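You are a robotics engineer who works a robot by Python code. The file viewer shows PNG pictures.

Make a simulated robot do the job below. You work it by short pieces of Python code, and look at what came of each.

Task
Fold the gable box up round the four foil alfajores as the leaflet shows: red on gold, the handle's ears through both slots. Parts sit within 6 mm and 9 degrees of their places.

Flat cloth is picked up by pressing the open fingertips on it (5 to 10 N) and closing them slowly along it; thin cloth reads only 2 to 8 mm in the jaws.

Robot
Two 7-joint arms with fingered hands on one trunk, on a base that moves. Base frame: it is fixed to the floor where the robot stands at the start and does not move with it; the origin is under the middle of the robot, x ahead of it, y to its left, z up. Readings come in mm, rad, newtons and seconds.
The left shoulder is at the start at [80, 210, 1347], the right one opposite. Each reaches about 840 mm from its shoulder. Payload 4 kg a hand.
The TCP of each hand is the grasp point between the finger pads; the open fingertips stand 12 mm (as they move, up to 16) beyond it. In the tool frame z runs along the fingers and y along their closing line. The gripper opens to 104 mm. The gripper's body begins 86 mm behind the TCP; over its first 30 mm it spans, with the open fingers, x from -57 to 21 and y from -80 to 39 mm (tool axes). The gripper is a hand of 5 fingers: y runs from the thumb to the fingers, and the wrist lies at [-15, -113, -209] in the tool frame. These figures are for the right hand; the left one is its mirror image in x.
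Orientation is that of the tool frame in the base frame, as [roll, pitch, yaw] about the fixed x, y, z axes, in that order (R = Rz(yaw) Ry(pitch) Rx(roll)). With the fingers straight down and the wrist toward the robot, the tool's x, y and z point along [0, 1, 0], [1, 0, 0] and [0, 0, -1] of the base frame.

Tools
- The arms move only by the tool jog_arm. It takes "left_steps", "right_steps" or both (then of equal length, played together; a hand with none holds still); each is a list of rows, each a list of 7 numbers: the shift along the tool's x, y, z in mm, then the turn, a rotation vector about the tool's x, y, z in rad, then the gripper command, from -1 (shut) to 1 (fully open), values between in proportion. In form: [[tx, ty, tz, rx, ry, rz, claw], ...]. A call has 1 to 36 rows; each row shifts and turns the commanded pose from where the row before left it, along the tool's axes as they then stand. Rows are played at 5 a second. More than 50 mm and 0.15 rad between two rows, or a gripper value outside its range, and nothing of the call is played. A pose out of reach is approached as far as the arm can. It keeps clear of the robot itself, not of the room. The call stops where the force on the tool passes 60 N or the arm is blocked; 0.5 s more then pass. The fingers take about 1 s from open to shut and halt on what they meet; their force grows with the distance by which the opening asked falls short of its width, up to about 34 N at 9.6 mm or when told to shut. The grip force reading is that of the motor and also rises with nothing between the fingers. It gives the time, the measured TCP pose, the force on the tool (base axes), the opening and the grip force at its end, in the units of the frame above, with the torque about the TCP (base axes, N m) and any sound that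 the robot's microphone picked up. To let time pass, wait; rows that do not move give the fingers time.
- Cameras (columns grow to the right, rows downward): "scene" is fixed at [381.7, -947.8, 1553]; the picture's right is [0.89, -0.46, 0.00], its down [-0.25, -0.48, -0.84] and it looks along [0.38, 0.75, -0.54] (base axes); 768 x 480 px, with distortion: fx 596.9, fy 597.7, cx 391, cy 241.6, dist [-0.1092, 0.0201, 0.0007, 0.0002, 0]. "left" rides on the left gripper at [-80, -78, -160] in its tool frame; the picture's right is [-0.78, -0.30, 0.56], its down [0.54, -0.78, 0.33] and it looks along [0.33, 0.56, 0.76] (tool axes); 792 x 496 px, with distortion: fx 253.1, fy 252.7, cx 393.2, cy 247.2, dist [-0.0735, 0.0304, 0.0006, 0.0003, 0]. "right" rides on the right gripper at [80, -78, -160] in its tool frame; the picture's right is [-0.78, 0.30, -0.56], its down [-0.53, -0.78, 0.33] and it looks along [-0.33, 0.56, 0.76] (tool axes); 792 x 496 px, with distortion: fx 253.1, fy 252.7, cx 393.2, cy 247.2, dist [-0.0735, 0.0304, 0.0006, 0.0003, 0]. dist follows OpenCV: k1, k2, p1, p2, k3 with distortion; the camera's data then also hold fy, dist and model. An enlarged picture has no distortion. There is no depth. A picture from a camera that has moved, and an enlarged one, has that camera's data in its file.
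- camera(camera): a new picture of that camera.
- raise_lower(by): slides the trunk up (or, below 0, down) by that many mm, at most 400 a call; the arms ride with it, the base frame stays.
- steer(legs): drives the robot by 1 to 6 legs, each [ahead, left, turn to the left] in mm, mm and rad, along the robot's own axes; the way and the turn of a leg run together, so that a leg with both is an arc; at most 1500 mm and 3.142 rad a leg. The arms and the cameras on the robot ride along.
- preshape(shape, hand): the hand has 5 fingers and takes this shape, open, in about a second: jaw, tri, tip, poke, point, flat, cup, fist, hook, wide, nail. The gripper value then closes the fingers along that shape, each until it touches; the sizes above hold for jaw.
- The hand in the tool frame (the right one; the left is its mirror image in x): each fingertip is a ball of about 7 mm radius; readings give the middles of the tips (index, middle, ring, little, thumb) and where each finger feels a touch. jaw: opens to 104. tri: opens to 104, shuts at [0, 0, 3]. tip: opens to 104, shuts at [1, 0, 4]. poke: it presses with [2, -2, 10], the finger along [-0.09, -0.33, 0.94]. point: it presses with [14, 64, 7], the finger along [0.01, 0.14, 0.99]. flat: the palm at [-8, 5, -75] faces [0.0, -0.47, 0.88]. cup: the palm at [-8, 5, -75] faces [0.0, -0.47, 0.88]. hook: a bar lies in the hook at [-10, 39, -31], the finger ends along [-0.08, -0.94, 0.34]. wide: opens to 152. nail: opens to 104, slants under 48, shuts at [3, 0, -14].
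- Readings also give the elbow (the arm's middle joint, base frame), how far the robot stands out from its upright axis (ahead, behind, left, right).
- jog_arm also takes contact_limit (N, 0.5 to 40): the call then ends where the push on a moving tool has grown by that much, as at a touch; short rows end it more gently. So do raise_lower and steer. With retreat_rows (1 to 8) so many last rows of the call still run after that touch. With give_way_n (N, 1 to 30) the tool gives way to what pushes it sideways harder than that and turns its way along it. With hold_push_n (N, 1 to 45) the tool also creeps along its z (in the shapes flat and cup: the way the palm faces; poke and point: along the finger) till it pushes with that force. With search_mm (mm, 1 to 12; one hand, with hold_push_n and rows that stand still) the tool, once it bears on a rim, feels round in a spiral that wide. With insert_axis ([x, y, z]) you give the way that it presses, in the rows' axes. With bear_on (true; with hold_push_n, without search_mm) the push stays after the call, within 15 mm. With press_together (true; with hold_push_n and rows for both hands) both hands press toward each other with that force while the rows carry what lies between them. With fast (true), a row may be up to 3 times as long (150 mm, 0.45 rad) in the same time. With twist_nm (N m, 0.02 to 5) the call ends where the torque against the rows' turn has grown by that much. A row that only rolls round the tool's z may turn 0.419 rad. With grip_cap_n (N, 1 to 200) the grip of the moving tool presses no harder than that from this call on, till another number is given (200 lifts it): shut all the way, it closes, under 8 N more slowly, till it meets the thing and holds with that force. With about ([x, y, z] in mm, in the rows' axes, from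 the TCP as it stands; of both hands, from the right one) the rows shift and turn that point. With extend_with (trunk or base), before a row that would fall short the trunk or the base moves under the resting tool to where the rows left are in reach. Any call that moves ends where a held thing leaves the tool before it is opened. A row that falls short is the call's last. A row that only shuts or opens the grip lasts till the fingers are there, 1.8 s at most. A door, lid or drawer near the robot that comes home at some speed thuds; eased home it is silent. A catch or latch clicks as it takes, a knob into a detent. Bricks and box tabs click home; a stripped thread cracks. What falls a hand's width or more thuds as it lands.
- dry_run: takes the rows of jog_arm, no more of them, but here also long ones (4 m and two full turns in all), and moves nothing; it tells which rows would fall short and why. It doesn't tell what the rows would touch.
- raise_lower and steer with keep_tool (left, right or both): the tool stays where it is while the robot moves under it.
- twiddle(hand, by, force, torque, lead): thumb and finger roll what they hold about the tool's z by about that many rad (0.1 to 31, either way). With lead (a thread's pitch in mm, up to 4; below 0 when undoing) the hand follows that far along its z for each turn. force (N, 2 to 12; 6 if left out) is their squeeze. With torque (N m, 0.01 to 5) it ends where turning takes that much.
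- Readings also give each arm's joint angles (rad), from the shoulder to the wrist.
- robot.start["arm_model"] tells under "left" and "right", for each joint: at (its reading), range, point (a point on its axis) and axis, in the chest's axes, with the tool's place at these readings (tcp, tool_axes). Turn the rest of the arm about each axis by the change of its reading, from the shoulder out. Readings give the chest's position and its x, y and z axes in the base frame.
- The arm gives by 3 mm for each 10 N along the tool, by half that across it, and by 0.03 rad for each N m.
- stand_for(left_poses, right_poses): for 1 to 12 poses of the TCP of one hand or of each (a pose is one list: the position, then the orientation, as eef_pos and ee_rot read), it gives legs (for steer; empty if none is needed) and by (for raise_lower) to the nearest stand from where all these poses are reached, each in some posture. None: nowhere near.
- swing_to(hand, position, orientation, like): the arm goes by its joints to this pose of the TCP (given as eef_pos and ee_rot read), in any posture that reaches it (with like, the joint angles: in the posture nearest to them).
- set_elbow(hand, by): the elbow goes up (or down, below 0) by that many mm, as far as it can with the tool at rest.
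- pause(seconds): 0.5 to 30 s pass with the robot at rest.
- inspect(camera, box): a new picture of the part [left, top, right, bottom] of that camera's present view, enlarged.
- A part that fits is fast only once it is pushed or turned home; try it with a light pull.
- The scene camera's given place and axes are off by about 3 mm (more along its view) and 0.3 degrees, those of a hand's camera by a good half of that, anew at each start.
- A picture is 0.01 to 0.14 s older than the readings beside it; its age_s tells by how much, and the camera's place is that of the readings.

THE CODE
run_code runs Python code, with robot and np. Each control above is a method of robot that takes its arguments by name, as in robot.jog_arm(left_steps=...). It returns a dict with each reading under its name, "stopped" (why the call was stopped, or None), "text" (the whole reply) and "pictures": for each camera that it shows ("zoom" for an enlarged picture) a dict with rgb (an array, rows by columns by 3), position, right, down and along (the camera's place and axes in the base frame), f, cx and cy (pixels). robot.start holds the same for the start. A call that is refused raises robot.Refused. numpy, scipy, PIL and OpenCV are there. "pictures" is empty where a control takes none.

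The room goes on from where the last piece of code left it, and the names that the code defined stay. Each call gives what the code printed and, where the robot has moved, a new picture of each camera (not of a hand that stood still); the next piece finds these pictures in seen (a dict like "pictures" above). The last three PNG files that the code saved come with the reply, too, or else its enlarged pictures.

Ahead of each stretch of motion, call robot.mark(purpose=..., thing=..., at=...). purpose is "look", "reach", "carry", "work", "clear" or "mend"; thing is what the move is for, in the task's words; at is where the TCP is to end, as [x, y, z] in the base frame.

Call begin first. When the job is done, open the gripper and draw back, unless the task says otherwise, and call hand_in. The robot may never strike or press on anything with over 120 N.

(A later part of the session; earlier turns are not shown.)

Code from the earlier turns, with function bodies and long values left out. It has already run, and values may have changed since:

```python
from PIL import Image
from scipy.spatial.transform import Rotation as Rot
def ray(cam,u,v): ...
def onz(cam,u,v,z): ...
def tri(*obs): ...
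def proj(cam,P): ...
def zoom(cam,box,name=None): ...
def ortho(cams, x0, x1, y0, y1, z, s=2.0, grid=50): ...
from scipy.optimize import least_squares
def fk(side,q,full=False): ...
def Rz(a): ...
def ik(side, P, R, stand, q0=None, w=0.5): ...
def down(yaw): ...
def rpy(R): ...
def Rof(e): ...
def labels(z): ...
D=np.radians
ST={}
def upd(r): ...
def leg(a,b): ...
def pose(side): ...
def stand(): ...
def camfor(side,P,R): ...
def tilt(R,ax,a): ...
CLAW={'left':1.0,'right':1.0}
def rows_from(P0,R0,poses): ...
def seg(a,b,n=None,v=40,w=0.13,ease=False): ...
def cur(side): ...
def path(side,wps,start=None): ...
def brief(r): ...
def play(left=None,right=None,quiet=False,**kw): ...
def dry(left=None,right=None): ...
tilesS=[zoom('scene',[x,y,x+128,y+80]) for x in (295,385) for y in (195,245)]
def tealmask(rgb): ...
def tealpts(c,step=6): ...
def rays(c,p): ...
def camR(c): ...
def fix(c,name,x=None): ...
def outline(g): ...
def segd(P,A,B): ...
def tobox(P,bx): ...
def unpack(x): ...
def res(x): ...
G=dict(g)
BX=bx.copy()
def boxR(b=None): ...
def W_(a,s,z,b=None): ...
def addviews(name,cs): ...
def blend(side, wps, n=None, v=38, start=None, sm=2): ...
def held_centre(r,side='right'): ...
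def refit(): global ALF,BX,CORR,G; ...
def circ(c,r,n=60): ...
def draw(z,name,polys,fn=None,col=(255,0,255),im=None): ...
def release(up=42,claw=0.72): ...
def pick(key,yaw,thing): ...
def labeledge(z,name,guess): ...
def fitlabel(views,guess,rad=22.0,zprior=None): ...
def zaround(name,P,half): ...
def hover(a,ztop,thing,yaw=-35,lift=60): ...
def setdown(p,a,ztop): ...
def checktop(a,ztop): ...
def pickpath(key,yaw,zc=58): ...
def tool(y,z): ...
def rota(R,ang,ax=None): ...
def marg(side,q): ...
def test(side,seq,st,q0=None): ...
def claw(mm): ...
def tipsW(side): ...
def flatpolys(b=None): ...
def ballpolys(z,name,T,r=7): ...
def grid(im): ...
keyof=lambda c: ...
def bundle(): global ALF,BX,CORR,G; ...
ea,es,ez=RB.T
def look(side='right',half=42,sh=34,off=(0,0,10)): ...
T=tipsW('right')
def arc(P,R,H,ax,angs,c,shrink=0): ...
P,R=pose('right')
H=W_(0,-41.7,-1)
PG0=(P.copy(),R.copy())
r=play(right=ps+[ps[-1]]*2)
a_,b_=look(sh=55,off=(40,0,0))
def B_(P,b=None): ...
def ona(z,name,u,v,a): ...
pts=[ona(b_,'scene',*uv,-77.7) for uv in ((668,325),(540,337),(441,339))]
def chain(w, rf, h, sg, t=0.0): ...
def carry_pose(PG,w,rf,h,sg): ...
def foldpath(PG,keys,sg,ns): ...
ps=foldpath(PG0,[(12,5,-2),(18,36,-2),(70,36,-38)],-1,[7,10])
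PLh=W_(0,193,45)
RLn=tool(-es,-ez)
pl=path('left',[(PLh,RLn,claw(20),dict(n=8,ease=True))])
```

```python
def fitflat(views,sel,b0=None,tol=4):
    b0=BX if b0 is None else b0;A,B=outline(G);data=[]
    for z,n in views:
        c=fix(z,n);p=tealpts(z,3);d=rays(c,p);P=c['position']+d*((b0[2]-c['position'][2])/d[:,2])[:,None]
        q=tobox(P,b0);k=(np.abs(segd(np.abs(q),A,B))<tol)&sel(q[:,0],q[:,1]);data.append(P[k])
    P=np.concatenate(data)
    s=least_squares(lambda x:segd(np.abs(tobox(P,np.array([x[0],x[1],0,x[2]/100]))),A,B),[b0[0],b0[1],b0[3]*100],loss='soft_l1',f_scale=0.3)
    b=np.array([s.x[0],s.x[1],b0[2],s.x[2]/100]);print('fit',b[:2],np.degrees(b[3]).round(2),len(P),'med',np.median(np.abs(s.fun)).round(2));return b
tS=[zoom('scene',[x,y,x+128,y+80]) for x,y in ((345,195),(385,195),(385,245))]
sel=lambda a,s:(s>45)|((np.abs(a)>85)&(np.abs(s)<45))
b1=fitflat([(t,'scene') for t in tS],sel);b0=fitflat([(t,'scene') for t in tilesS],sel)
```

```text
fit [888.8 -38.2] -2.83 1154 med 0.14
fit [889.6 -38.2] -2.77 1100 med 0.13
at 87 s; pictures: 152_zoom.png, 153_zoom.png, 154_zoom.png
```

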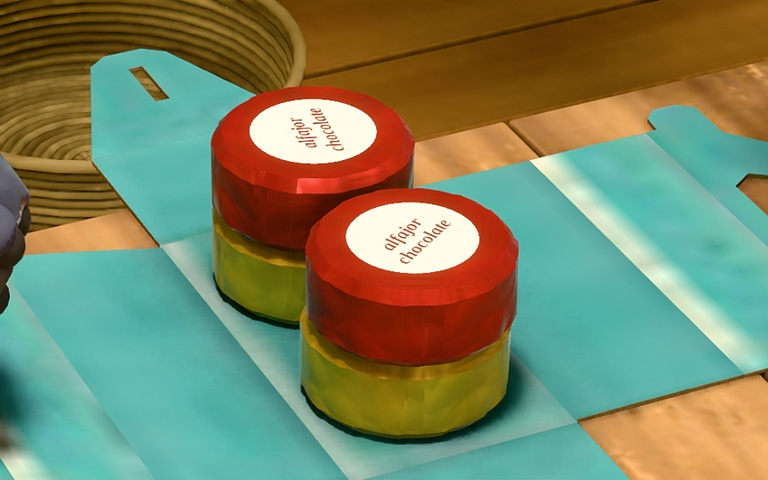

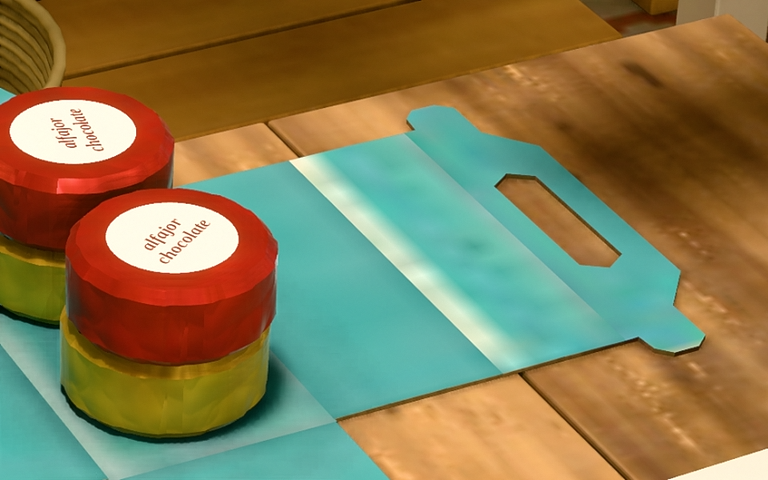

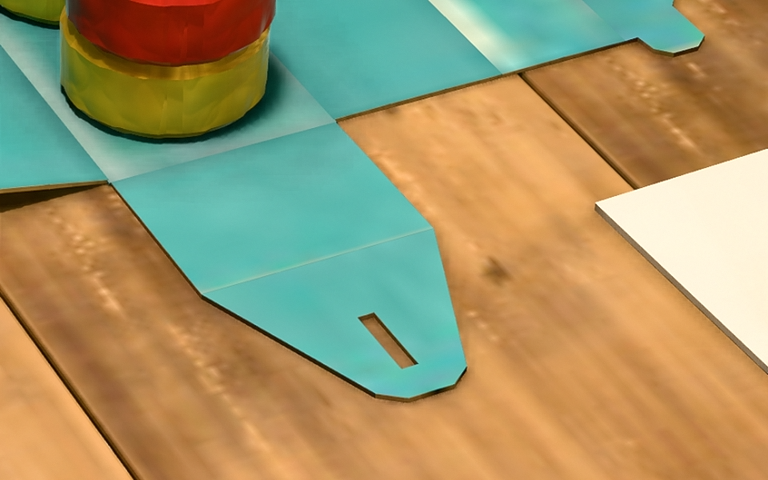

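```python
BX=b1;RB=boxR();ea,es,ez=RB.T
r=upd(robot.preshape(shape='nail',hand='left'));CLAW['left']=1.0
ps=foldpath(PG0,[(11,4.5,-1),(20,24,-5),(45,27,-20)],-1,[5,5])
RLn=tool(-es,-ez);PLh=W_(0,191.5,25)-RLn[:,0]*-3
pl=path('left',[(PLh,RLn,claw(18),dict(n=10,ease=True))])
robot.mark(purpose='work',thing='fold the right long wall up',at=ps[-1][0].tolist())
r=play(right=ps+[ps[-1]]*2,left=pl);print(r['left_fingertips'])
b_=zoom('scene',[310,170,470,290],'z2.png');a_=zoom('right',[270,60,560,340],'z1.png')
```

```text
t 91.5 stopped None
  left [1079.1, -52.0, 888.0] [-3.138, 0.005, -1.62] F [-0.1, 0.1, -1.0] gap 17.9 gf 0.0 el [1191.5, 230.8, 1138.1]
  right [757.0, -35.0, 979.2] [-2.233, 0.002, 1.53] F [-0.1, -0.5, -0.4] gap 6.6 gf 6.6 el [710.5, 212.3, 1150.6]
  > left_mean force: [-0.01, -0.01, 0.03]
  > right_mean force: [-0.56, -0.36, -0.22]
  > right_touch: [[-0.1, 5.8, -7.0], -, -, -, [-1.8, -8.9, -6.8]]
  > left joints allow a turn about the tool's z of: [0.698, -4.014]
  > right joints allow a turn about the tool's z of: [2.618, -0.698]
[[-2.4, 16.8, -12.9], [8.1, -4.4, -46.6], [24.7, -6.6, -55.0], [36.4, -8.6, -60.5], [-1.7, -16.4, -15.2]]
at 92 s; pictures: scene, right, left, z2.png, z1.png
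```

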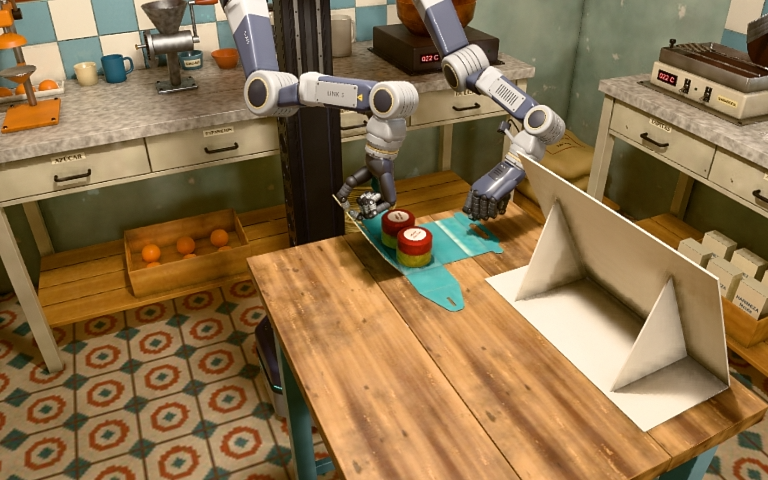

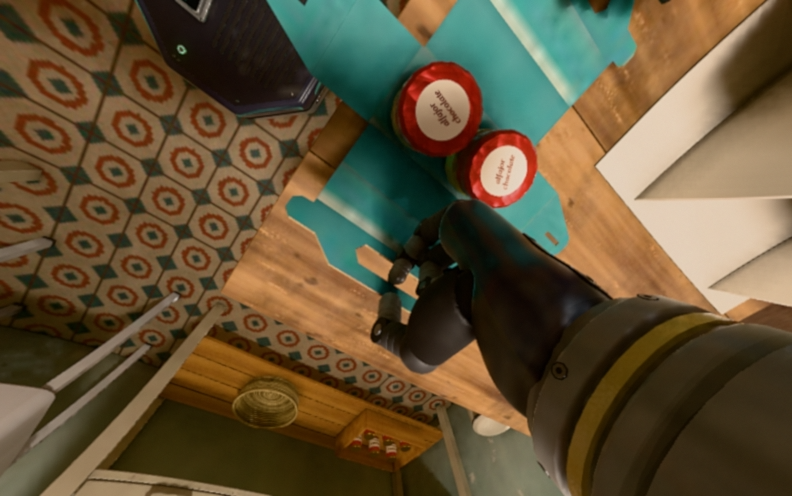

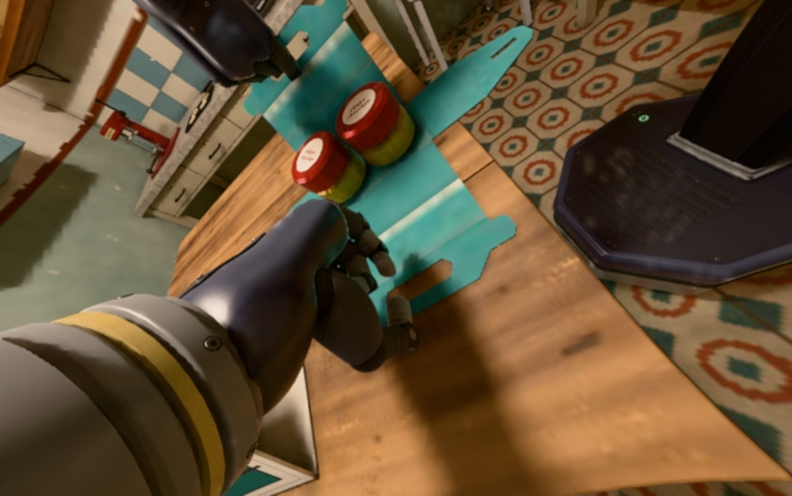

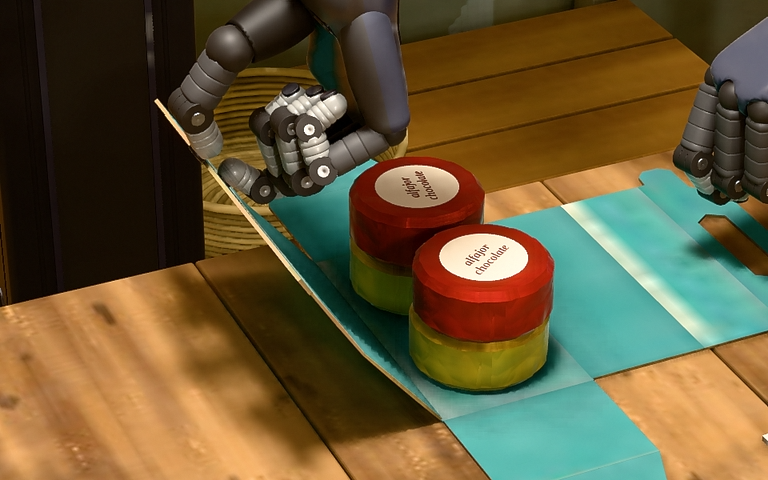

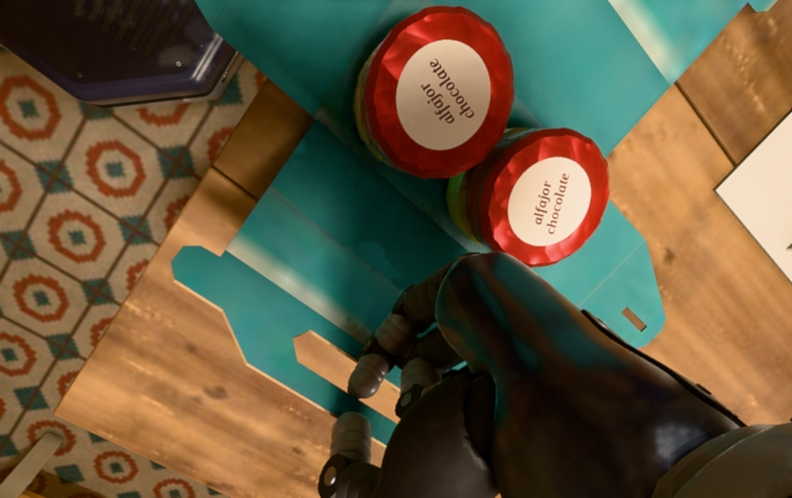

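```python
tS=[zoom('scene',[x,y,x+128,y+80]) for x,y in ((385,195),(385,245))]
b1=fitflat([(t,'scene') for t in tS],lambda a,s:(s>45)|((a<-85)&(np.abs(s)<45)))
def angs(z,name,uvs,a,sg):
    pts=[ona(z,name,*uv,a) for uv in uvs];print(np.array(pts)[:,1:].round(1).tolist())
    print([(round(float(np.degrees(np.arctan2((q-p)[2],sg*(q-p)[1]))),1),round(float(np.linalg.norm(q-p)),1)) for p,q in zip(pts,pts[1:])])
angs(b_,'scene',((441,416),(363,352),(313,292)),-77.7,-1)
angs(a_,'right',((316,120),(265,193),(224,250)),77.7,-1)
T=tipsW('left');print(T[[0,4]],tobox(T[[0,4]],BX))
zl1=zaround('left',pose('left')[0],42);draw(zl1,'left',flatpolys(b1)+ballpolys(zl1,'left',T[[0,4]]),'z1.png')
```

```text
fit [891.4 -38.3] -2.63 800 med 0.15
[[-39.2, 1.1], [-80.9, 50.8], [-105.9, 91.3]]
[(50.0, 64.9), (58.3, 47.6)]
[[-35.4, -108.7], [-101.4, -69.5], [-119.6, 55.5]]
[(30.8, 76.8), (81.7, 126.3)]
[[1062.4  -48.8  900.9]
 [1095.5  -51.2  903.3]] [[ -2.  173.9]
 [ -2.7 207.1]]
at 92 s; pictures: z1.png
```

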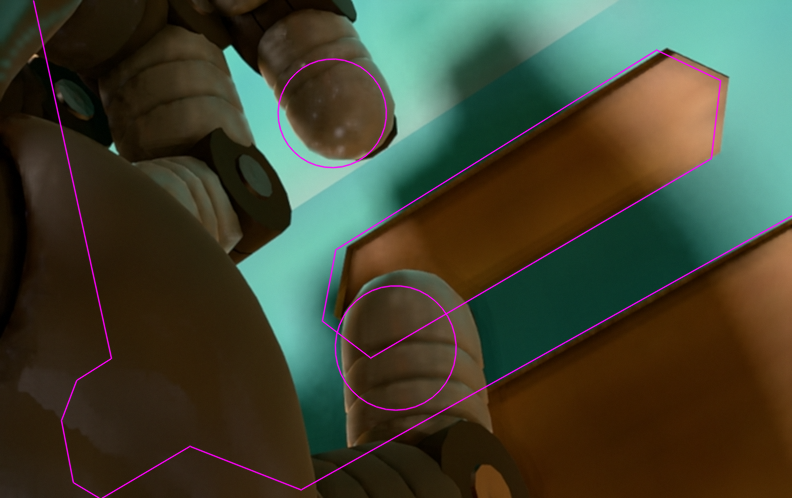

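```python
BX=b1;RB=boxR();ea,es,ez=RB.T
def nail_pinch(side,target,Rn,op,thing):
    # target: world point between the two tips on the card
    mid=np.array(ST[side+'_fingertips'])[[0,4]].mean(0);t=np.array(target)-Rn[:,:2]@mid[:2]
    robot.mark(purpose='reach',thing=thing,at=[t[0],t[1],853.0])
    play(**{side:path(side,[([*t[:2],861],Rn,claw(op),dict(n=3))])},quiet=True)
    T=tipsW(side)[[0,4]];P,R=pose(side);corr=np.r_[np.array(target)[:2]-T.mean(0)[:2],0]
    r=play(**{side:path(side,[(P+corr+[0,0,-4],R,claw(op),dict(n=2)),(P+corr+[0,0,-14],R,claw(op),dict(n=6))])},contact_limit=3,quiet=True)
    T=tipsW(side)[[0,4]];print(r['stopped'],r[side+'_eef_pos'],r.get(side+'_touch'),B_(T))
def nail_shut(side,op,thing,cap=8):
    robot.mark(purpose='work',thing=thing,at=pose(side)[0].tolist())
    r=upd(robot.jog_arm(**{side+'_steps':[[0,0,0,0,0,0,claw(op)]]*2+[[0,0,0,0,0,0,-1]]*6},hold_push_n=2.5,grip_cap_n=cap));CLAW[side]=-1;brief(r)
    print(r[side+'_fingertips'],B_(tipsW(side)[[0,4]]))
RLn=tool(-es,-ez)
nail_pinch('left',W_(0,193.7,0),RLn,18,"left handle flap's bar")
T=B_(tipsW('left')[[0,4]])
if 174.5<T[0,1]<181 and T[0,2]<6.5: nail_shut('left',18,"pinch the left handle's bar")
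zl1=zaround('left',pose('left')[0]+[0,0,10],42);Image.fromarray(zl1['rgb']).save('z1.png')
```

```text
stopped in row 6 (left hand): the force on the tool changed by as much as was asked; the commanded pose now lies on the row's line, as far along as the tool got [1086.3, -49.0, 854.0] [[-7.3, 11.6, -7.6], None, None, None, None] [[  1.4 178.7   5.8]
 [  0.  211.6   7.1]]
t 96.9 stopped None
  left [1085.8, -49.1, 853.9] [3.14, -0.005, -1.62] F [-2.0, -1.3, 2.5] gap 8.8 gf 7.8 el [1189.4, 226.2, 1137.9]
  right [756.8, -34.9, 979.1] [-2.233, 0.003, 1.532] F [0.5, -0.7, -1.0] gap 7.1 gf 6.4 el [713.4, 214.2, 1150.2]
  > left_mean force: [-1.4, -0.04, 2.21]
  > left_touch: [[-1.4, 7.6, -7.8], -, -, -, [0.6, -7.3, -8.8]]
  > right_mean force: [0.11, 0.03, -1.12]
  > right_touch: [[-0.2, 5.1, -7.0], -, -, -, [-1.8, -8.3, -6.8]]
  > left joints allow a turn about the tool's z of: [0.349, -3.665]
[[-4.2, 11.4, -13.3], [9.7, -3.4, -58.4], [25.3, -6.1, -63.8], [37.6, -8.3, -69.4], [-3.3, -12.5, -16.5]] [[  2.5 183.4   5.1]
 [  1.5 207.3   8.3]]
at 97 s; pictures: scene, left, z1.png
```

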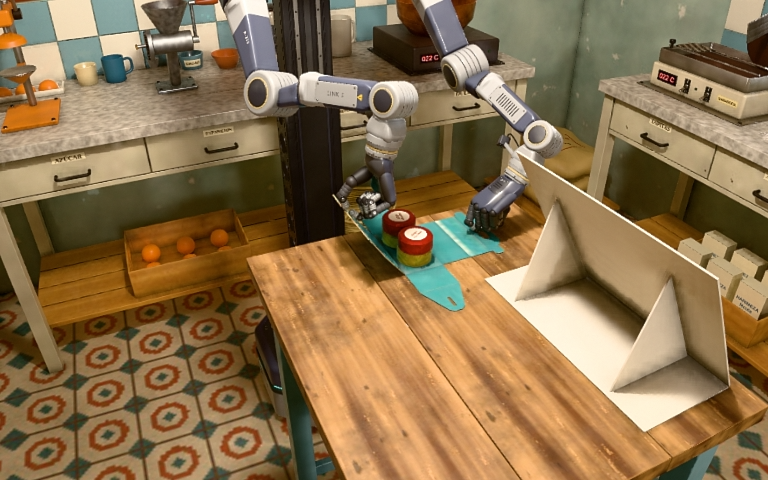

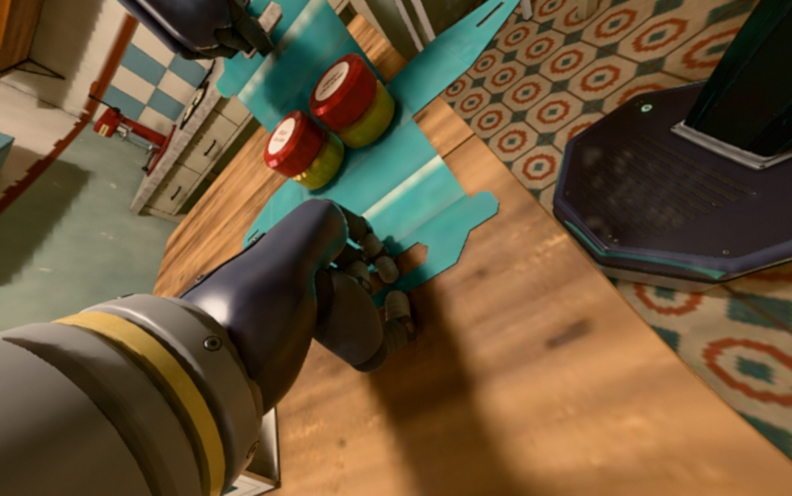

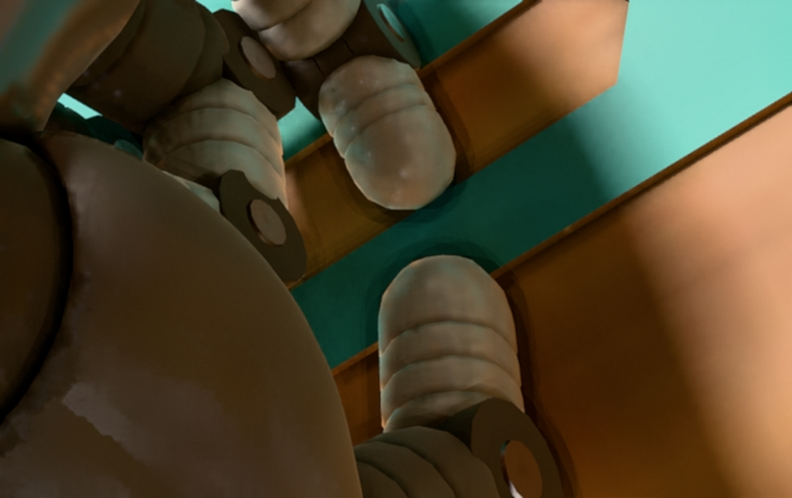

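```python
def refit_far():
    global BX,RB,ea,es,ez
    tS=[zoom('scene',[x,y,x+128,y+80]) for x,y in ((385,245),)]
    BX=fitflat([(t,'scene') for t in tS],lambda a,s:((s>45)&(a<-70))|((a<-85)&(np.abs(s)<45)));RB=boxR();ea,es,ez=RB.T
BXp=np.array([888.8,-38.2,862.1,D(-2.83)])
refit_far()
def gripref(PG,b): return (B_(PG[0],b),boxR(b).T@PG[1])
GR=gripref(PG0,BXp);GLf=gripref(pose('left'),BX)
def PGof(g): return (W_(*g[0]),boxR()@g[1])
ps=foldpath(PGof(GR),[(50,10,-7),(78,20,-36),(78,36,-44)],-1,[6,4]);print(B_(ps[0][0]),B_(pose('right')[0]),B_(ps[-1][0]))
robot.mark(purpose='work',thing='fold the right long wall up',at=ps[-1][0].tolist())
r=play(right=ps+[ps[-1]]*2)
b_=zoom('scene',[330,165,490,290],'z2.png');a_=zoom('left',[150,0,500,220],'z1.png')
```

```text
fit [893.2 -37.9] -2.74 378 med 0.25
[  -2.8 -126.4  121.9] [  -3.6 -136.4  117. ] [ -2.8 -54.8 138.8]
t 98.0 stopped stopped in row 4 (right hand): the held thing left the tool; the commanded pose is now the measured one
  left [1086.1, -49.0, 854.1] [-3.141, -0.005, -1.62] F [-0.3, 0.2, 0.9] gap 8.4 gf 8.0 el [1186.5, 225.9, 1136.8]
  right [775.7, -34.7, 986.6] [-2.169, 0.004, 1.527] F [-0.3, -0.3, -1.2] gap 0.0 gf 3.7 el [724.1, 204.1, 1160.4]
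  > left_touch: [[0.0, 7.1, -7.8], -, -, -, [1.2, -7.1, -8.3]]
  > right joints allow a turn about the tool's z of: [2.618, -0.524]
  > stopped in row 4 (right hand): the held thing left the tool; the commanded pose is now the measured one
at 98 s; pictures: scene, right, z2.png, z1.png
```

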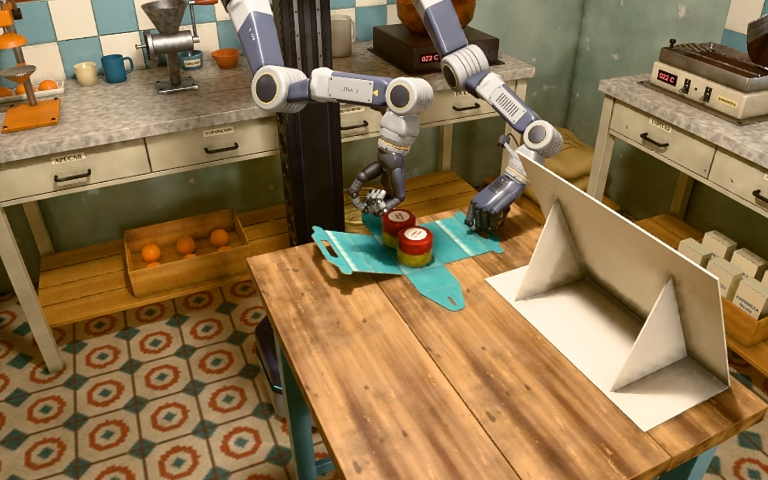

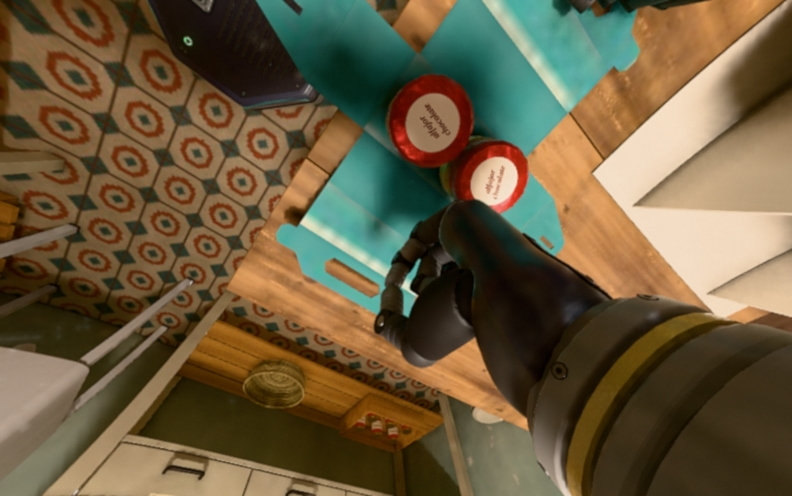

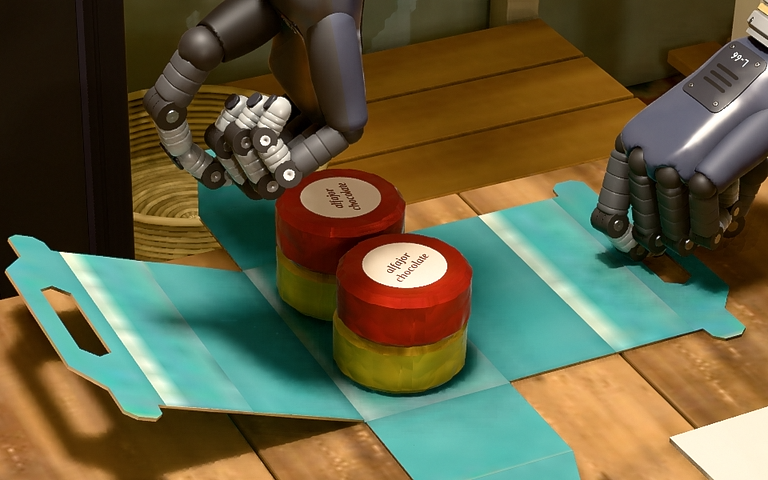

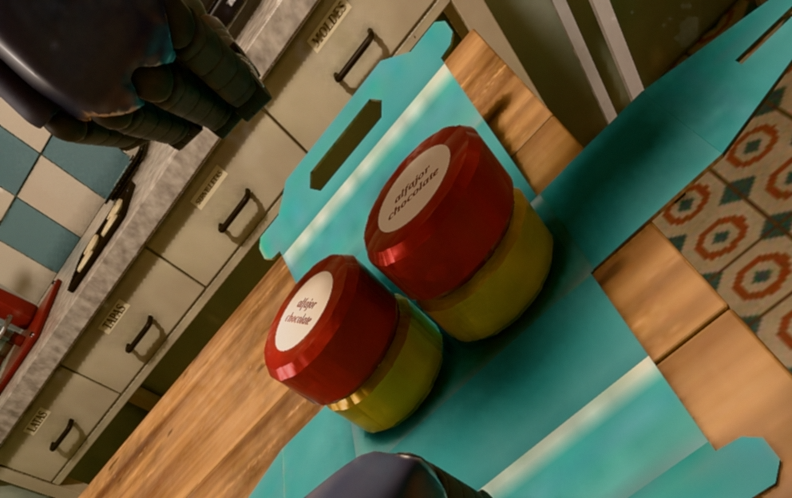

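```python
refit_far()
b_=zoom('scene',[305,215,425,295],'z2.png');a_=zoom('right',[260,90,480,340],'z1.png')
for a in (36,-38): fitlabel([(zoom('scene',[350,190,470,280]),'scene')],np.r_[W_(a,0,0)[:2],921.5],zprior=921.8)
```

```text
fit [893.  -37.8] -2.67 377 med 0.13
label [893.9   1.2 921.8  22. ] [72] rms 0.12 box [39.  -0.9]
label [891.  -75.2 921.8  22.1] [72] rms 0.13 box [-37.5  -0.3]
at 98 s; pictures: z2.png, z1.png
```

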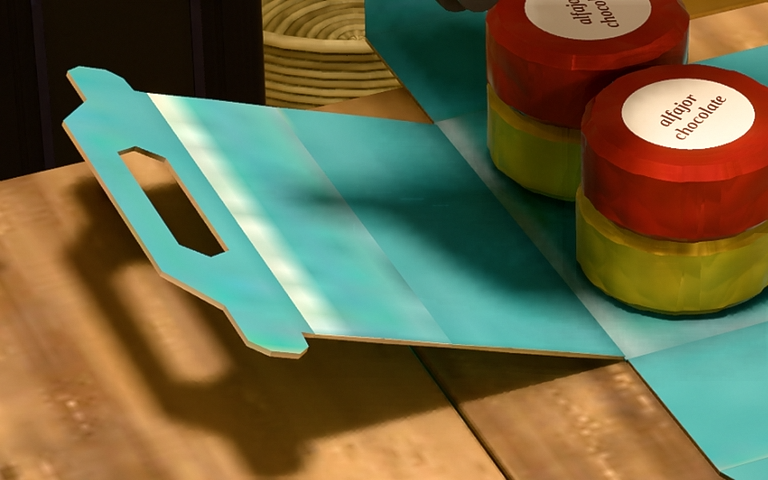

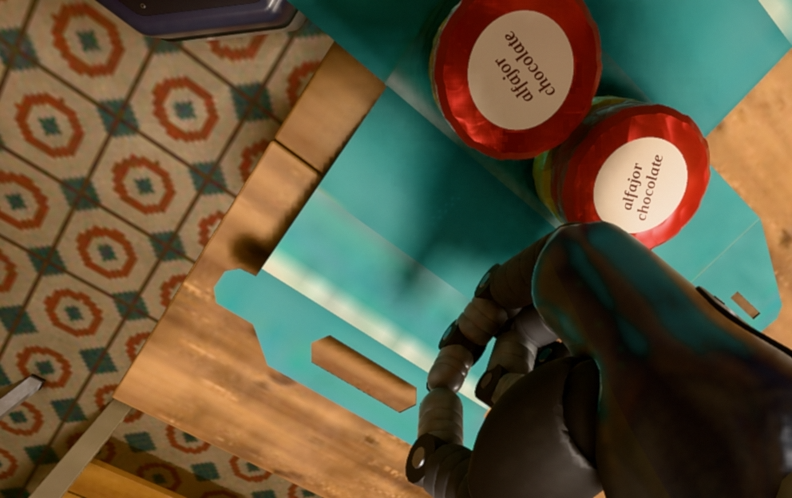

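```python
angs(b_,'scene',((625,356),(453,343),(316,333)),-77.7,-1)
print(ona(b_,'scene',160,273,-48.2),ona(b_,'scene',63,122,48.2))
print(ST['right_joint angles'],ST['left_joint angles'])
```

```text
[[-41.6, -0.6], [-102.7, 22.8], [-148.8, 40.3]]
[(21.0, 65.4), (20.8, 49.4)]
[ -48.2 -188.7   55.8] [  48.2 -188.4   56. ]
[-0.216, 0.829, -0.478, 0.871, 0.063, -1.806, -1.035] [0.391, 0.702, -0.504, 0.611, 0.99, -1.381, -1.841]
at 98 s; pictures: none, as the robot has not moved
```

```python
def Rroll(side,rho):
    sg=1 if side=='right' else -1;c,s=np.cos(D(rho)),np.sin(D(rho));return tool(sg*c*es+s*ez,sg*s*es-c*ez)
TH=np.array([0,-59.5,2.0])
def thumbpose(side,a,s,z,rho,c=1.0):
    R=Rroll(side,rho);return (W_(a,s,z)-R@TH,R,c)
r=upd(robot.preshape(shape='jaw',hand='right'));CLAW['right']=1.0
pr=blend('right',[thumbpose('right',48,-225,115,0),thumbpose('right',48,-228,45,42),thumbpose('right',48,-205,27,50)],sm=1.5)
print(len(pr))
GLf=gripref(pose('left'),BX);print(GLf[0])
pl=foldpath(PGof(GLf),[(0,0,0),(2,3,-1),(12,7,-2),(47,14,-6)],1,[2,3,9])
pl=[cur('left')]*6+pl
d=dry(right=pr,left=pl)
q=np.array(ST['right_joint angles'])
for T,rho in (((-168,22),50),((-130,95),50),((-46,129),50),((-46,129),25),((-46,129),0)):
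    P,R,c=thumbpose('right',48,*T,rho);q,e,el=ik('right',P,R,stand(),q);print(round(e,1),round(marg('right',q),2),q.round(2).tolist(),el)
q=np.array(ST['left_joint angles'])
for T,rho in (((205,22),50),((168,22),50),((130,95),50),((46,129),50)):
    P,R,c=thumbpose('left',-50,*T,rho);q,e,el=ik('left',P,R,stand(),q);print(round(e,1),round(marg('left',q),2),q.round(2).tolist(),el)
```

```text
18
[ -2.2 193.4  -8. ]
every row is in reach
left fingertips at the last pose, as now bent (base frame): [[1013.0, -42.0, 977.0], [984.0, -53.0, 1013.0], [978.0, -69.0, 1019.0], [974.0, -81.0, 1022.0], [1026.0, -44.0, 997.0]]
right fingertips at the last pose, as now bent (base frame): [[767.0, 22.0, 978.0], [767.0, 6.0, 977.0], [762.0, -11.0, 975.0], [746.0, -26.0, 985.0], [693.0, 20.0, 891.0]]
0.0 0.14 [0.29, 0.69, 0.36, 0.29, 1.01, -1.87, -2.23] [ 648.6  240.4 1134.3]
0.0 0.09 [0.06, 0.51, 0.42, 0.84, 1.21, -1.92, -1.86] [ 693.8  277.8 1107.4]
0.0 0.27 [-0.17, 0.44, 0.41, 1.04, 1.33, -1.74, -1.69] [ 721.8  298.6 1099. ]
0.0 0.37 [-0.25, 0.45, 0.27, 1.26, 0.97, -1.64, -1.45] [ 728.2  297.8 1099.9]
0.0 0.38 [-0.33, 0.53, 0.1, 1.29, 0.58, -1.63, -1.23] [ 740.1  280.4 1109. ]
47.5 0.03 [0.38, 0.9, -0.17, 0.06, 1.46, -1.67, -2.25] [1197.3  181.1 1176.9]
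41.1 0.03 [0.32, 0.89, -0.2, 0.06, 1.53, -1.63, -2.24] [1182.7  178.8 1174.2]
9.0 0.03 [0.24, 0.98, -0.18, 0.06, 1.57, -1.71, -2.13] [1169.3  158.7 1193.4]
0.0 0.32 [0.1, 0.87, -0.15, 0.35, 1.62, -1.6, -1.92] [1134.3  174.6 1169.5]
at 99 s; pictures: scene, right
```

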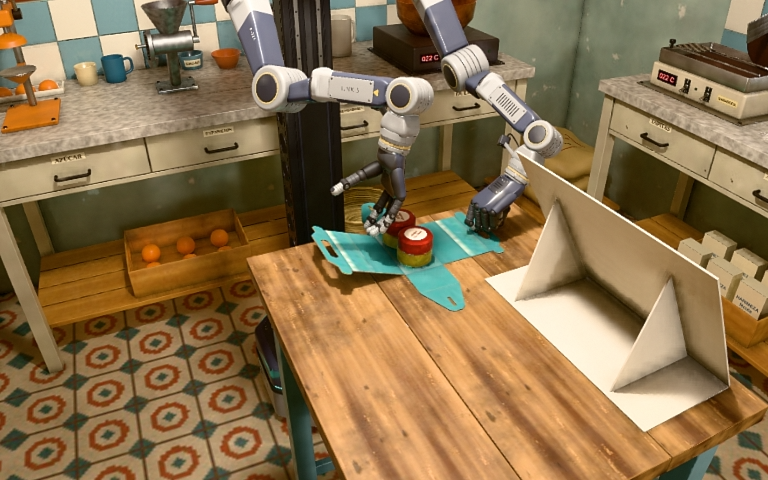

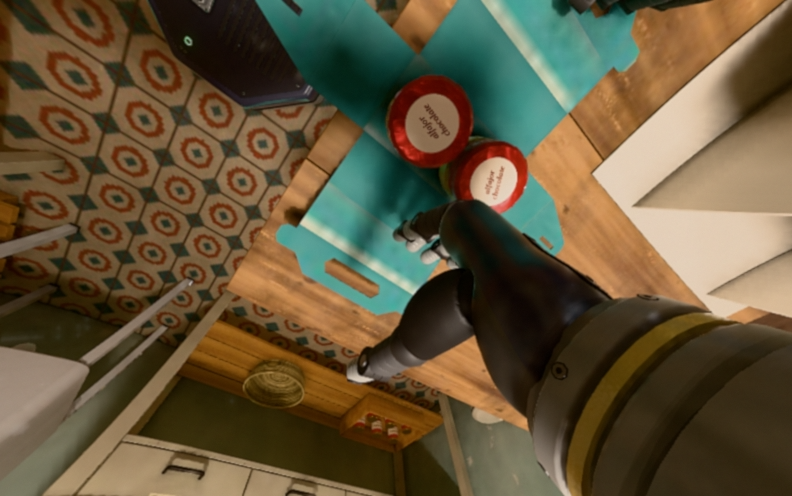

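```python
def thumbpose(side,a,s,z,rho,c=1.0,psi=0):
    sg=1 if side=='right' else -1
    R=Rz(-sg*D(psi))@Rroll(side,rho);return (W_(a,s,z)-R@TH,R,c)
for side,a,seq in (('right',48,(((-205,27),50,20),((-168,22),50,20),((-130,95),50,10))),('left',-50,(((215,22),50,40),((168,20),50,40),((130,95),50,25),((46,129),50,5)))):
    q=np.array(ST[side+'_joint angles'])
    for T,rho,psi in seq:
        P,R,c=thumbpose(side,a,*T,rho,psi=psi);q,e,el=ik(side,P,R,stand(),q);print(side,round(e,1),round(marg(side,q),2),q.round(2).tolist(),el,B_(P+R@[0,-113,-209]))
pr=blend('right',[thumbpose('right',48,-225,115,0,psi=10),thumbpose('right',48,-228,45,42,psi=20),thumbpose('right',48,-205,27,50,psi=20)],sm=1.5)
robot.mark(purpose='work',thing='lift the left long wall; right thumb to its flap',at=pl[-1][0].tolist())
r=play(right=pr,left=pl)
b_=zoom('scene',[280,160,500,300],'z2.png')
```

```text
right 0.0 0.25 [0.29, 0.43, 0.42, 0.71, 1.23, -1.76, -2.05] [ 671.2  303.3 1097.8] [ 115.  -389.2  121.6]
right 0.0 0.33 [0.18, 0.37, 0.42, 0.76, 1.29, -1.68, -2.03] [ 686.8  316.6 1091.9] [ 115.  -352.2  116.6]
right 0.0 0.25 [0.07, 0.38, 0.36, 1.01, 1.34, -1.76, -1.79] [ 696.   314.7 1092.3] [  82.  -323.   189.6]
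left 0.0 0.45 [0.42, 0.55, 0.0, 0.49, 1.66, -1.31, -2.1] [1171.2  259.8 1111.9] [ 76.  365.2 116.6]
left 0.0 0.56 [0.31, 0.48, 0.01, 0.6, 1.71, -1.21, -2.08] [1150.9  275.  1101.8] [ 76.  318.2 114.6]
left 0.0 0.65 [0.29, 0.54, -0.09, 0.76, 1.62, -1.36, -1.83] [1155.3  256.9 1110.7] [ 32.8 307.7 189.6]
left 0.0 0.49 [0.12, 0.77, -0.15, 0.53, 1.64, -1.51, -1.85] [1137.1  197.  1148.6] [-32.9 241.3 223.6]
t 104.1 stopped None
  left [1029.9, -47.0, 978.5] [-2.184, 0.003, -1.622] F [-0.4, 0.2, 0.0] gap 8.2 gf 8.2 el [1123.4, 173.4, 1176.0]
  right [723.0, 5.6, 936.0] [2.264, -0.003, 1.176] F [0.7, -0.7, -1.2] gap 101.1 gf 0.1 el [662.4, 313.3, 1096.1]
  > left_touch: [[1.1, 5.3, -8.1], -, -, -, [0.6, -7.2, -7.5]]
  > left joints allow a turn about the tool's z of: [0.698, -2.618]
  > right joints allow a turn about the tool's z of: [4.712, -1.047]
at 104 s; pictures: scene, right, left, z2.png
```

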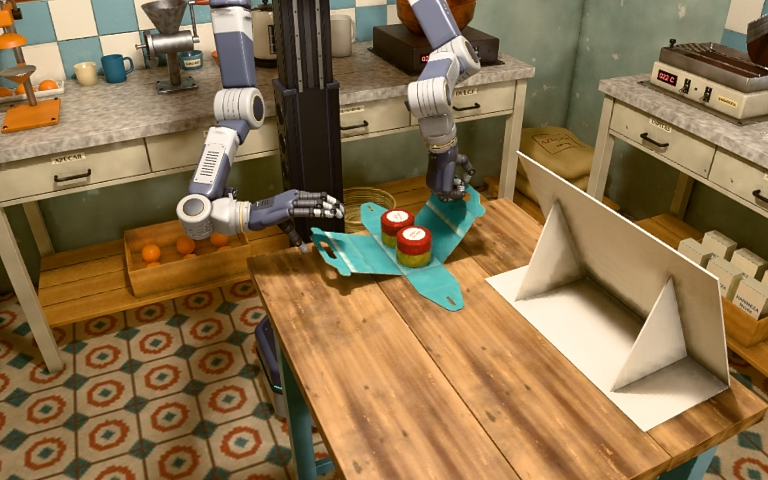

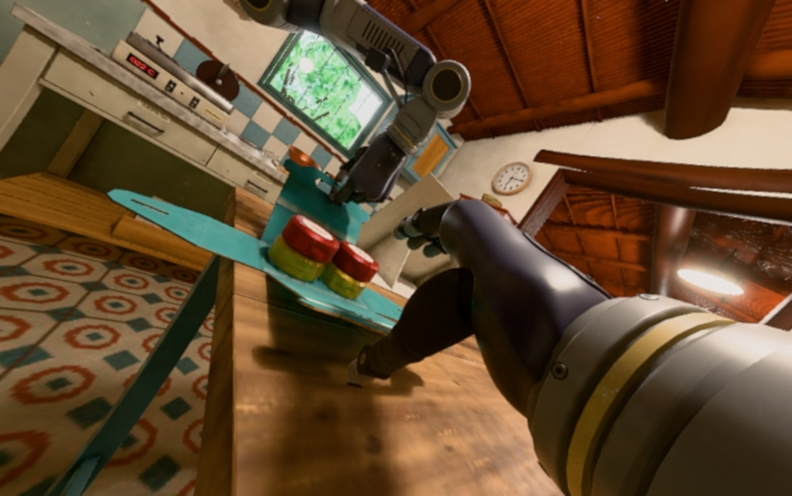

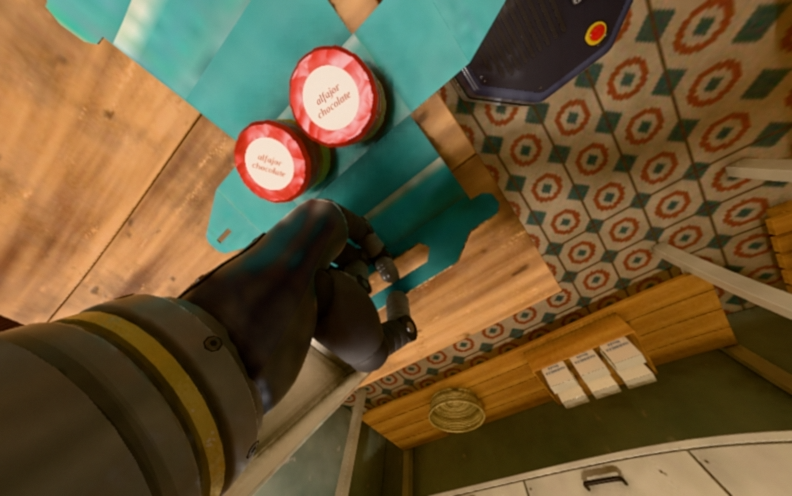

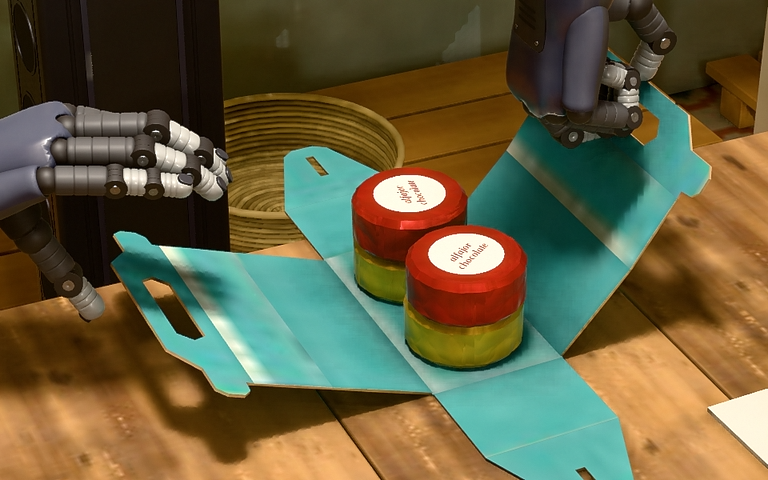

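```python
angs(b_,'scene',((561,355),(632,266),(678,199)),-77.7,1);angs(b_,'scene',((431,392),(327,388),(252,384)),-77.7,-1)
P,R=pose('left')
pl=[(P,R,claw(30))]+blend('left',[thumbpose('left',-35,225,120,0,psi=20),thumbpose('left',-50,235,48,42,psi=38),thumbpose('left',-50,214,22,50,psi=38)],sm=1.5,start=(P,R,claw(30)))
robot.mark(purpose='reach',thing='left thumb to the outside of the left flap',at=pl[-1][0].tolist())
r=play(left=pl);print(r['left_fingertips'],B_(tipsW('left')),B_(tipsW('right')))
b_=zoom('scene',[330,170,550,308],'z2.png');a_=zoom('left',[330,150,620,400],'z1.png')
```

```text
[[40.4, 1.4], [84.7, 51.8], [112.4, 90.3]]
[(48.7, 67.1), (54.3, 47.4)]
[[-44.5, -0.0], [-109.1, 22.1], [-153.3, 38.0]]
[(18.9, 68.3), (19.8, 47.0)]
t 109.5 stopped None
  left [1076.0, -118.2, 929.7] [2.266, -0.005, -0.955] F [0.7, 0.9, 0.5] gap 99.0 gf 0.1 el [1171.8, 253.0, 1113.2]
  right [725.3, 6.3, 937.5] [2.264, -0.002, 1.176] F [0.0, -1.0, 0.2] gap 101.1 gf 0.0 el [662.4, 313.3, 1096.1]
  > left joints allow a turn about the tool's z of: [0.349, -1.222]
[[0.6, 57.7, 2.3], [9.4, -2.6, -46.3], [25.0, -6.8, -56.4], [36.6, -9.1, -61.9], [0.3, -58.5, 2.0]] [[-95.9 156.3 110.4]
 [-56.2 221.6  95.3]
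 [-62.1 239.4  98.6]
 [-67.7 251.1 100.4]
 [-50.1 215.2  21.4]] [[  28.9 -131.1  118.5]
 [  11.4 -135.2  117.9]
 [  -1.8 -143.7  121.3]
 [ -12.1 -163.9  131.8]
 [  48.9 -204.    28. ]]
at 110 s; pictures: scene, left, z2.png, z1.png
```

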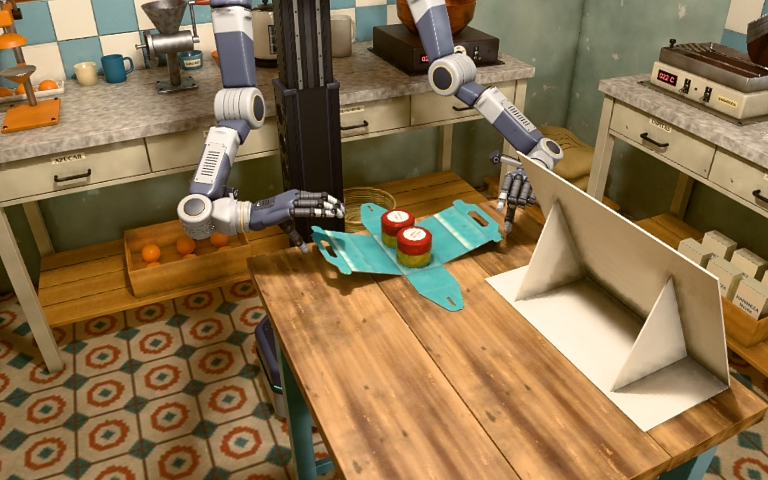

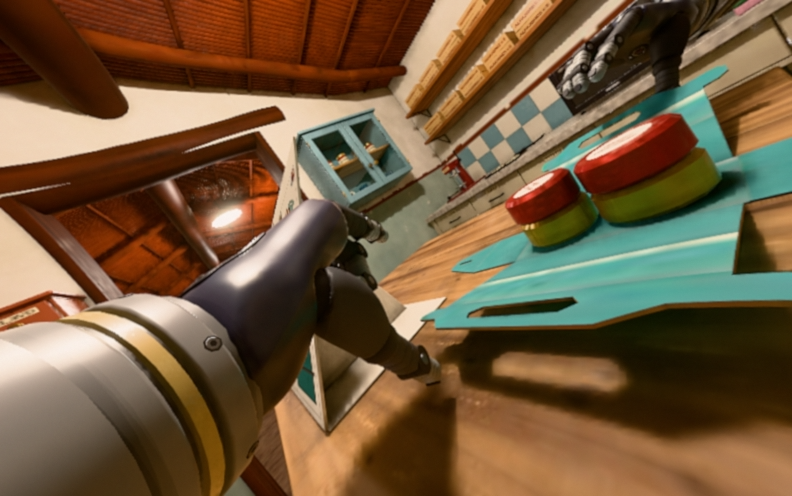

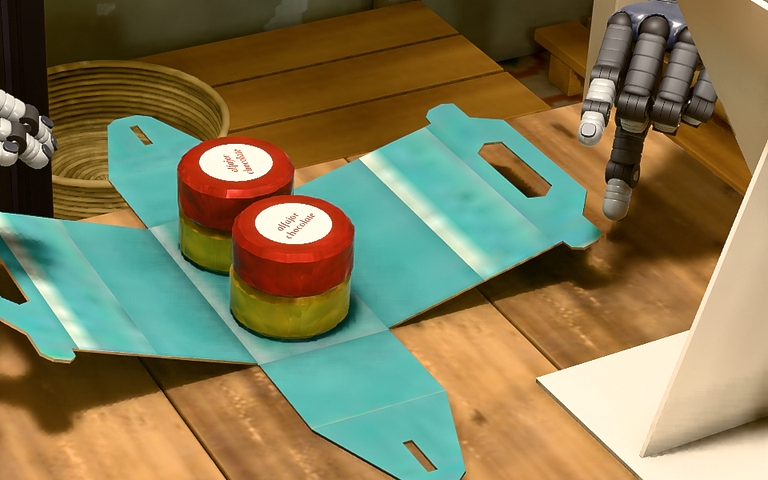

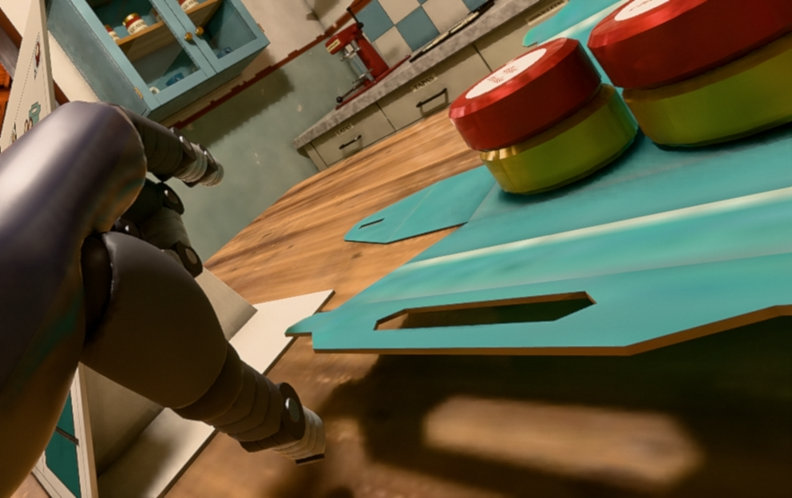

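```python
def refit_ends(near=True):
    global BX,RB,ea,es,ez
    tS=[zoom('scene',[x,y,x+128,y+80]) for x,y in (((385,245),(330,190)) if near else ((385,245),))]
    BX=fitflat([(t,'scene') for t in tS],lambda a,s:((a<-85)|(a>150))&(np.abs(s)<45));RB=boxR();ea,es,ez=RB.T
refit_ends()
angs(b_,'scene',((390,327),(487,279),(557,243)),-77.7,1);angs(b_,'scene',((256,361),(151,355),(84,350)),-77.7,-1)
def sweep(side,a,ths,rhos,psis,L=129):
    sg=-1 if side=='right' else 1
    return [thumbpose(side,a,sg*(41.7+L*np.cos(D(t))),L*np.sin(D(t)),rho,psi=p) for t,rho,p in zip(ths,rhos,psis)]
ths=[14,21,29,38,47,56,65,73,80,85];n=len(ths)
pr=[thumbpose('right',48,-195,25,50,psi=20),thumbpose('right',48,-180,24,50,psi=20)]+sweep('right',48,ths,np.linspace(50,38,n),np.linspace(20,0,n))
pl=[thumbpose('left',-50,200,21,50,psi=38),thumbpose('left',-50,181,21,50,psi=38)]+sweep('left',-52,ths,np.linspace(50,55,n),np.linspace(38,12,n))
d=dry(right=pr,left=pl)
```

```text
fit [891.  -37.5] -2.67 369 med 0.12
[[44.0, -0.6], [108.2, 15.3], [155.4, 28.1]]
[(13.9, 66.2), (15.1, 48.8)]
[[-42.6, 1.0], [-107.1, 24.3], [-146.2, 39.3]]
[(19.9, 68.6), (20.9, 41.9)]
every row is in reach
left fingertips at the last pose, as now bent (base frame): [[874.0, -104.0, 1088.0], [950.0, -100.0, 1066.0], [962.0, -115.0, 1068.0], [969.0, -126.0, 1071.0], [940.0, -93.0, 992.0]]
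right fingertips at the last pose, as now bent (base frame): [[934.0, 15.0, 1061.0], [934.0, -2.0, 1061.0], [931.0, -18.0, 1064.0], [917.0, -34.0, 1078.0], [840.0, 13.0, 989.0]]
at 110 s; pictures: scene, 188_zoom.png, 189_zoom.png
```

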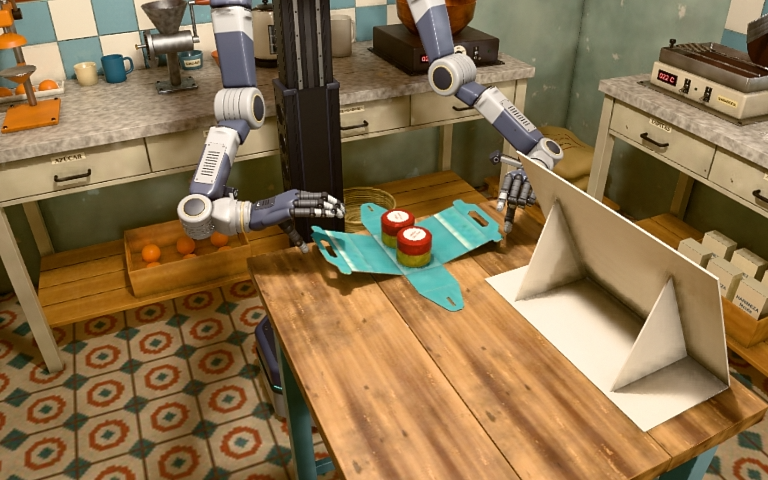

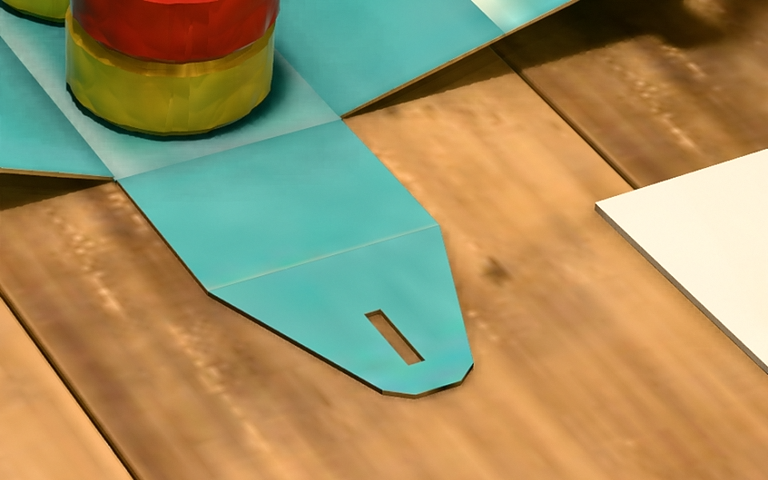

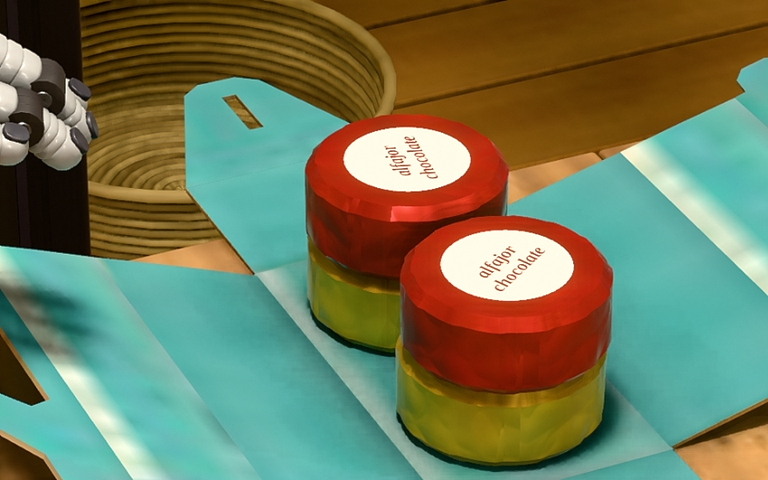

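```python
robot.mark(purpose='work',thing='fold both long walls up',at=pr[-1][0].tolist())
r=play(right=pr+[pr[-1]]*2,left=pl);print(B_(tipsW('left')),B_(tipsW('right')))
b_=zoom('scene',[320,140,540,290],'z2.png')
```

```text
t 113.5 stopped None
  left [907.2, -98.4, 1042.1] [2.183, 0.0, -1.403] F [0.3, 0.9, 0.2] gap 95.3 gf 0.1 el [1133.6, 223.4, 1131.6]
  right [886.2, 10.5, 1025.8] [2.481, 0.003, 1.519] F [-0.4, -0.6, -1.0] gap 95.4 gf 0.0 el [698.0, 308.8, 1092.1]
  > left_mean force: [0.54, 0.14, -0.11]
  > left_touch: [-, -, -, -, [-2.6, -52.1, 7.6]]
  > right_mean force: [-0.35, 0.11, 0.08]
  > right_touch: [-, -, -, -, [-0.1, -52.6, 6.1]]
  > left joints allow a turn about the tool's z of: [0.524, -4.363]
  > right joints allow a turn about the tool's z of: [3.142, -1.745]
[[-68.2 -15.1 225.9]
 [-60.9  59.5 204.5]
 [-73.9  73.2 206.8]
 [-84.   81.4 208.1]
 [-53.5  48.2 134.2]] [[ 53.8  40.1 197.5]
 [ 36.   41.9 196.5]
 [ 20.7  39.1 200.7]
 [  4.3  26.2 214.3]
 [ 49.3 -52.5 126.1]]
at 114 s; pictures: scene, right, left, z2.png
```

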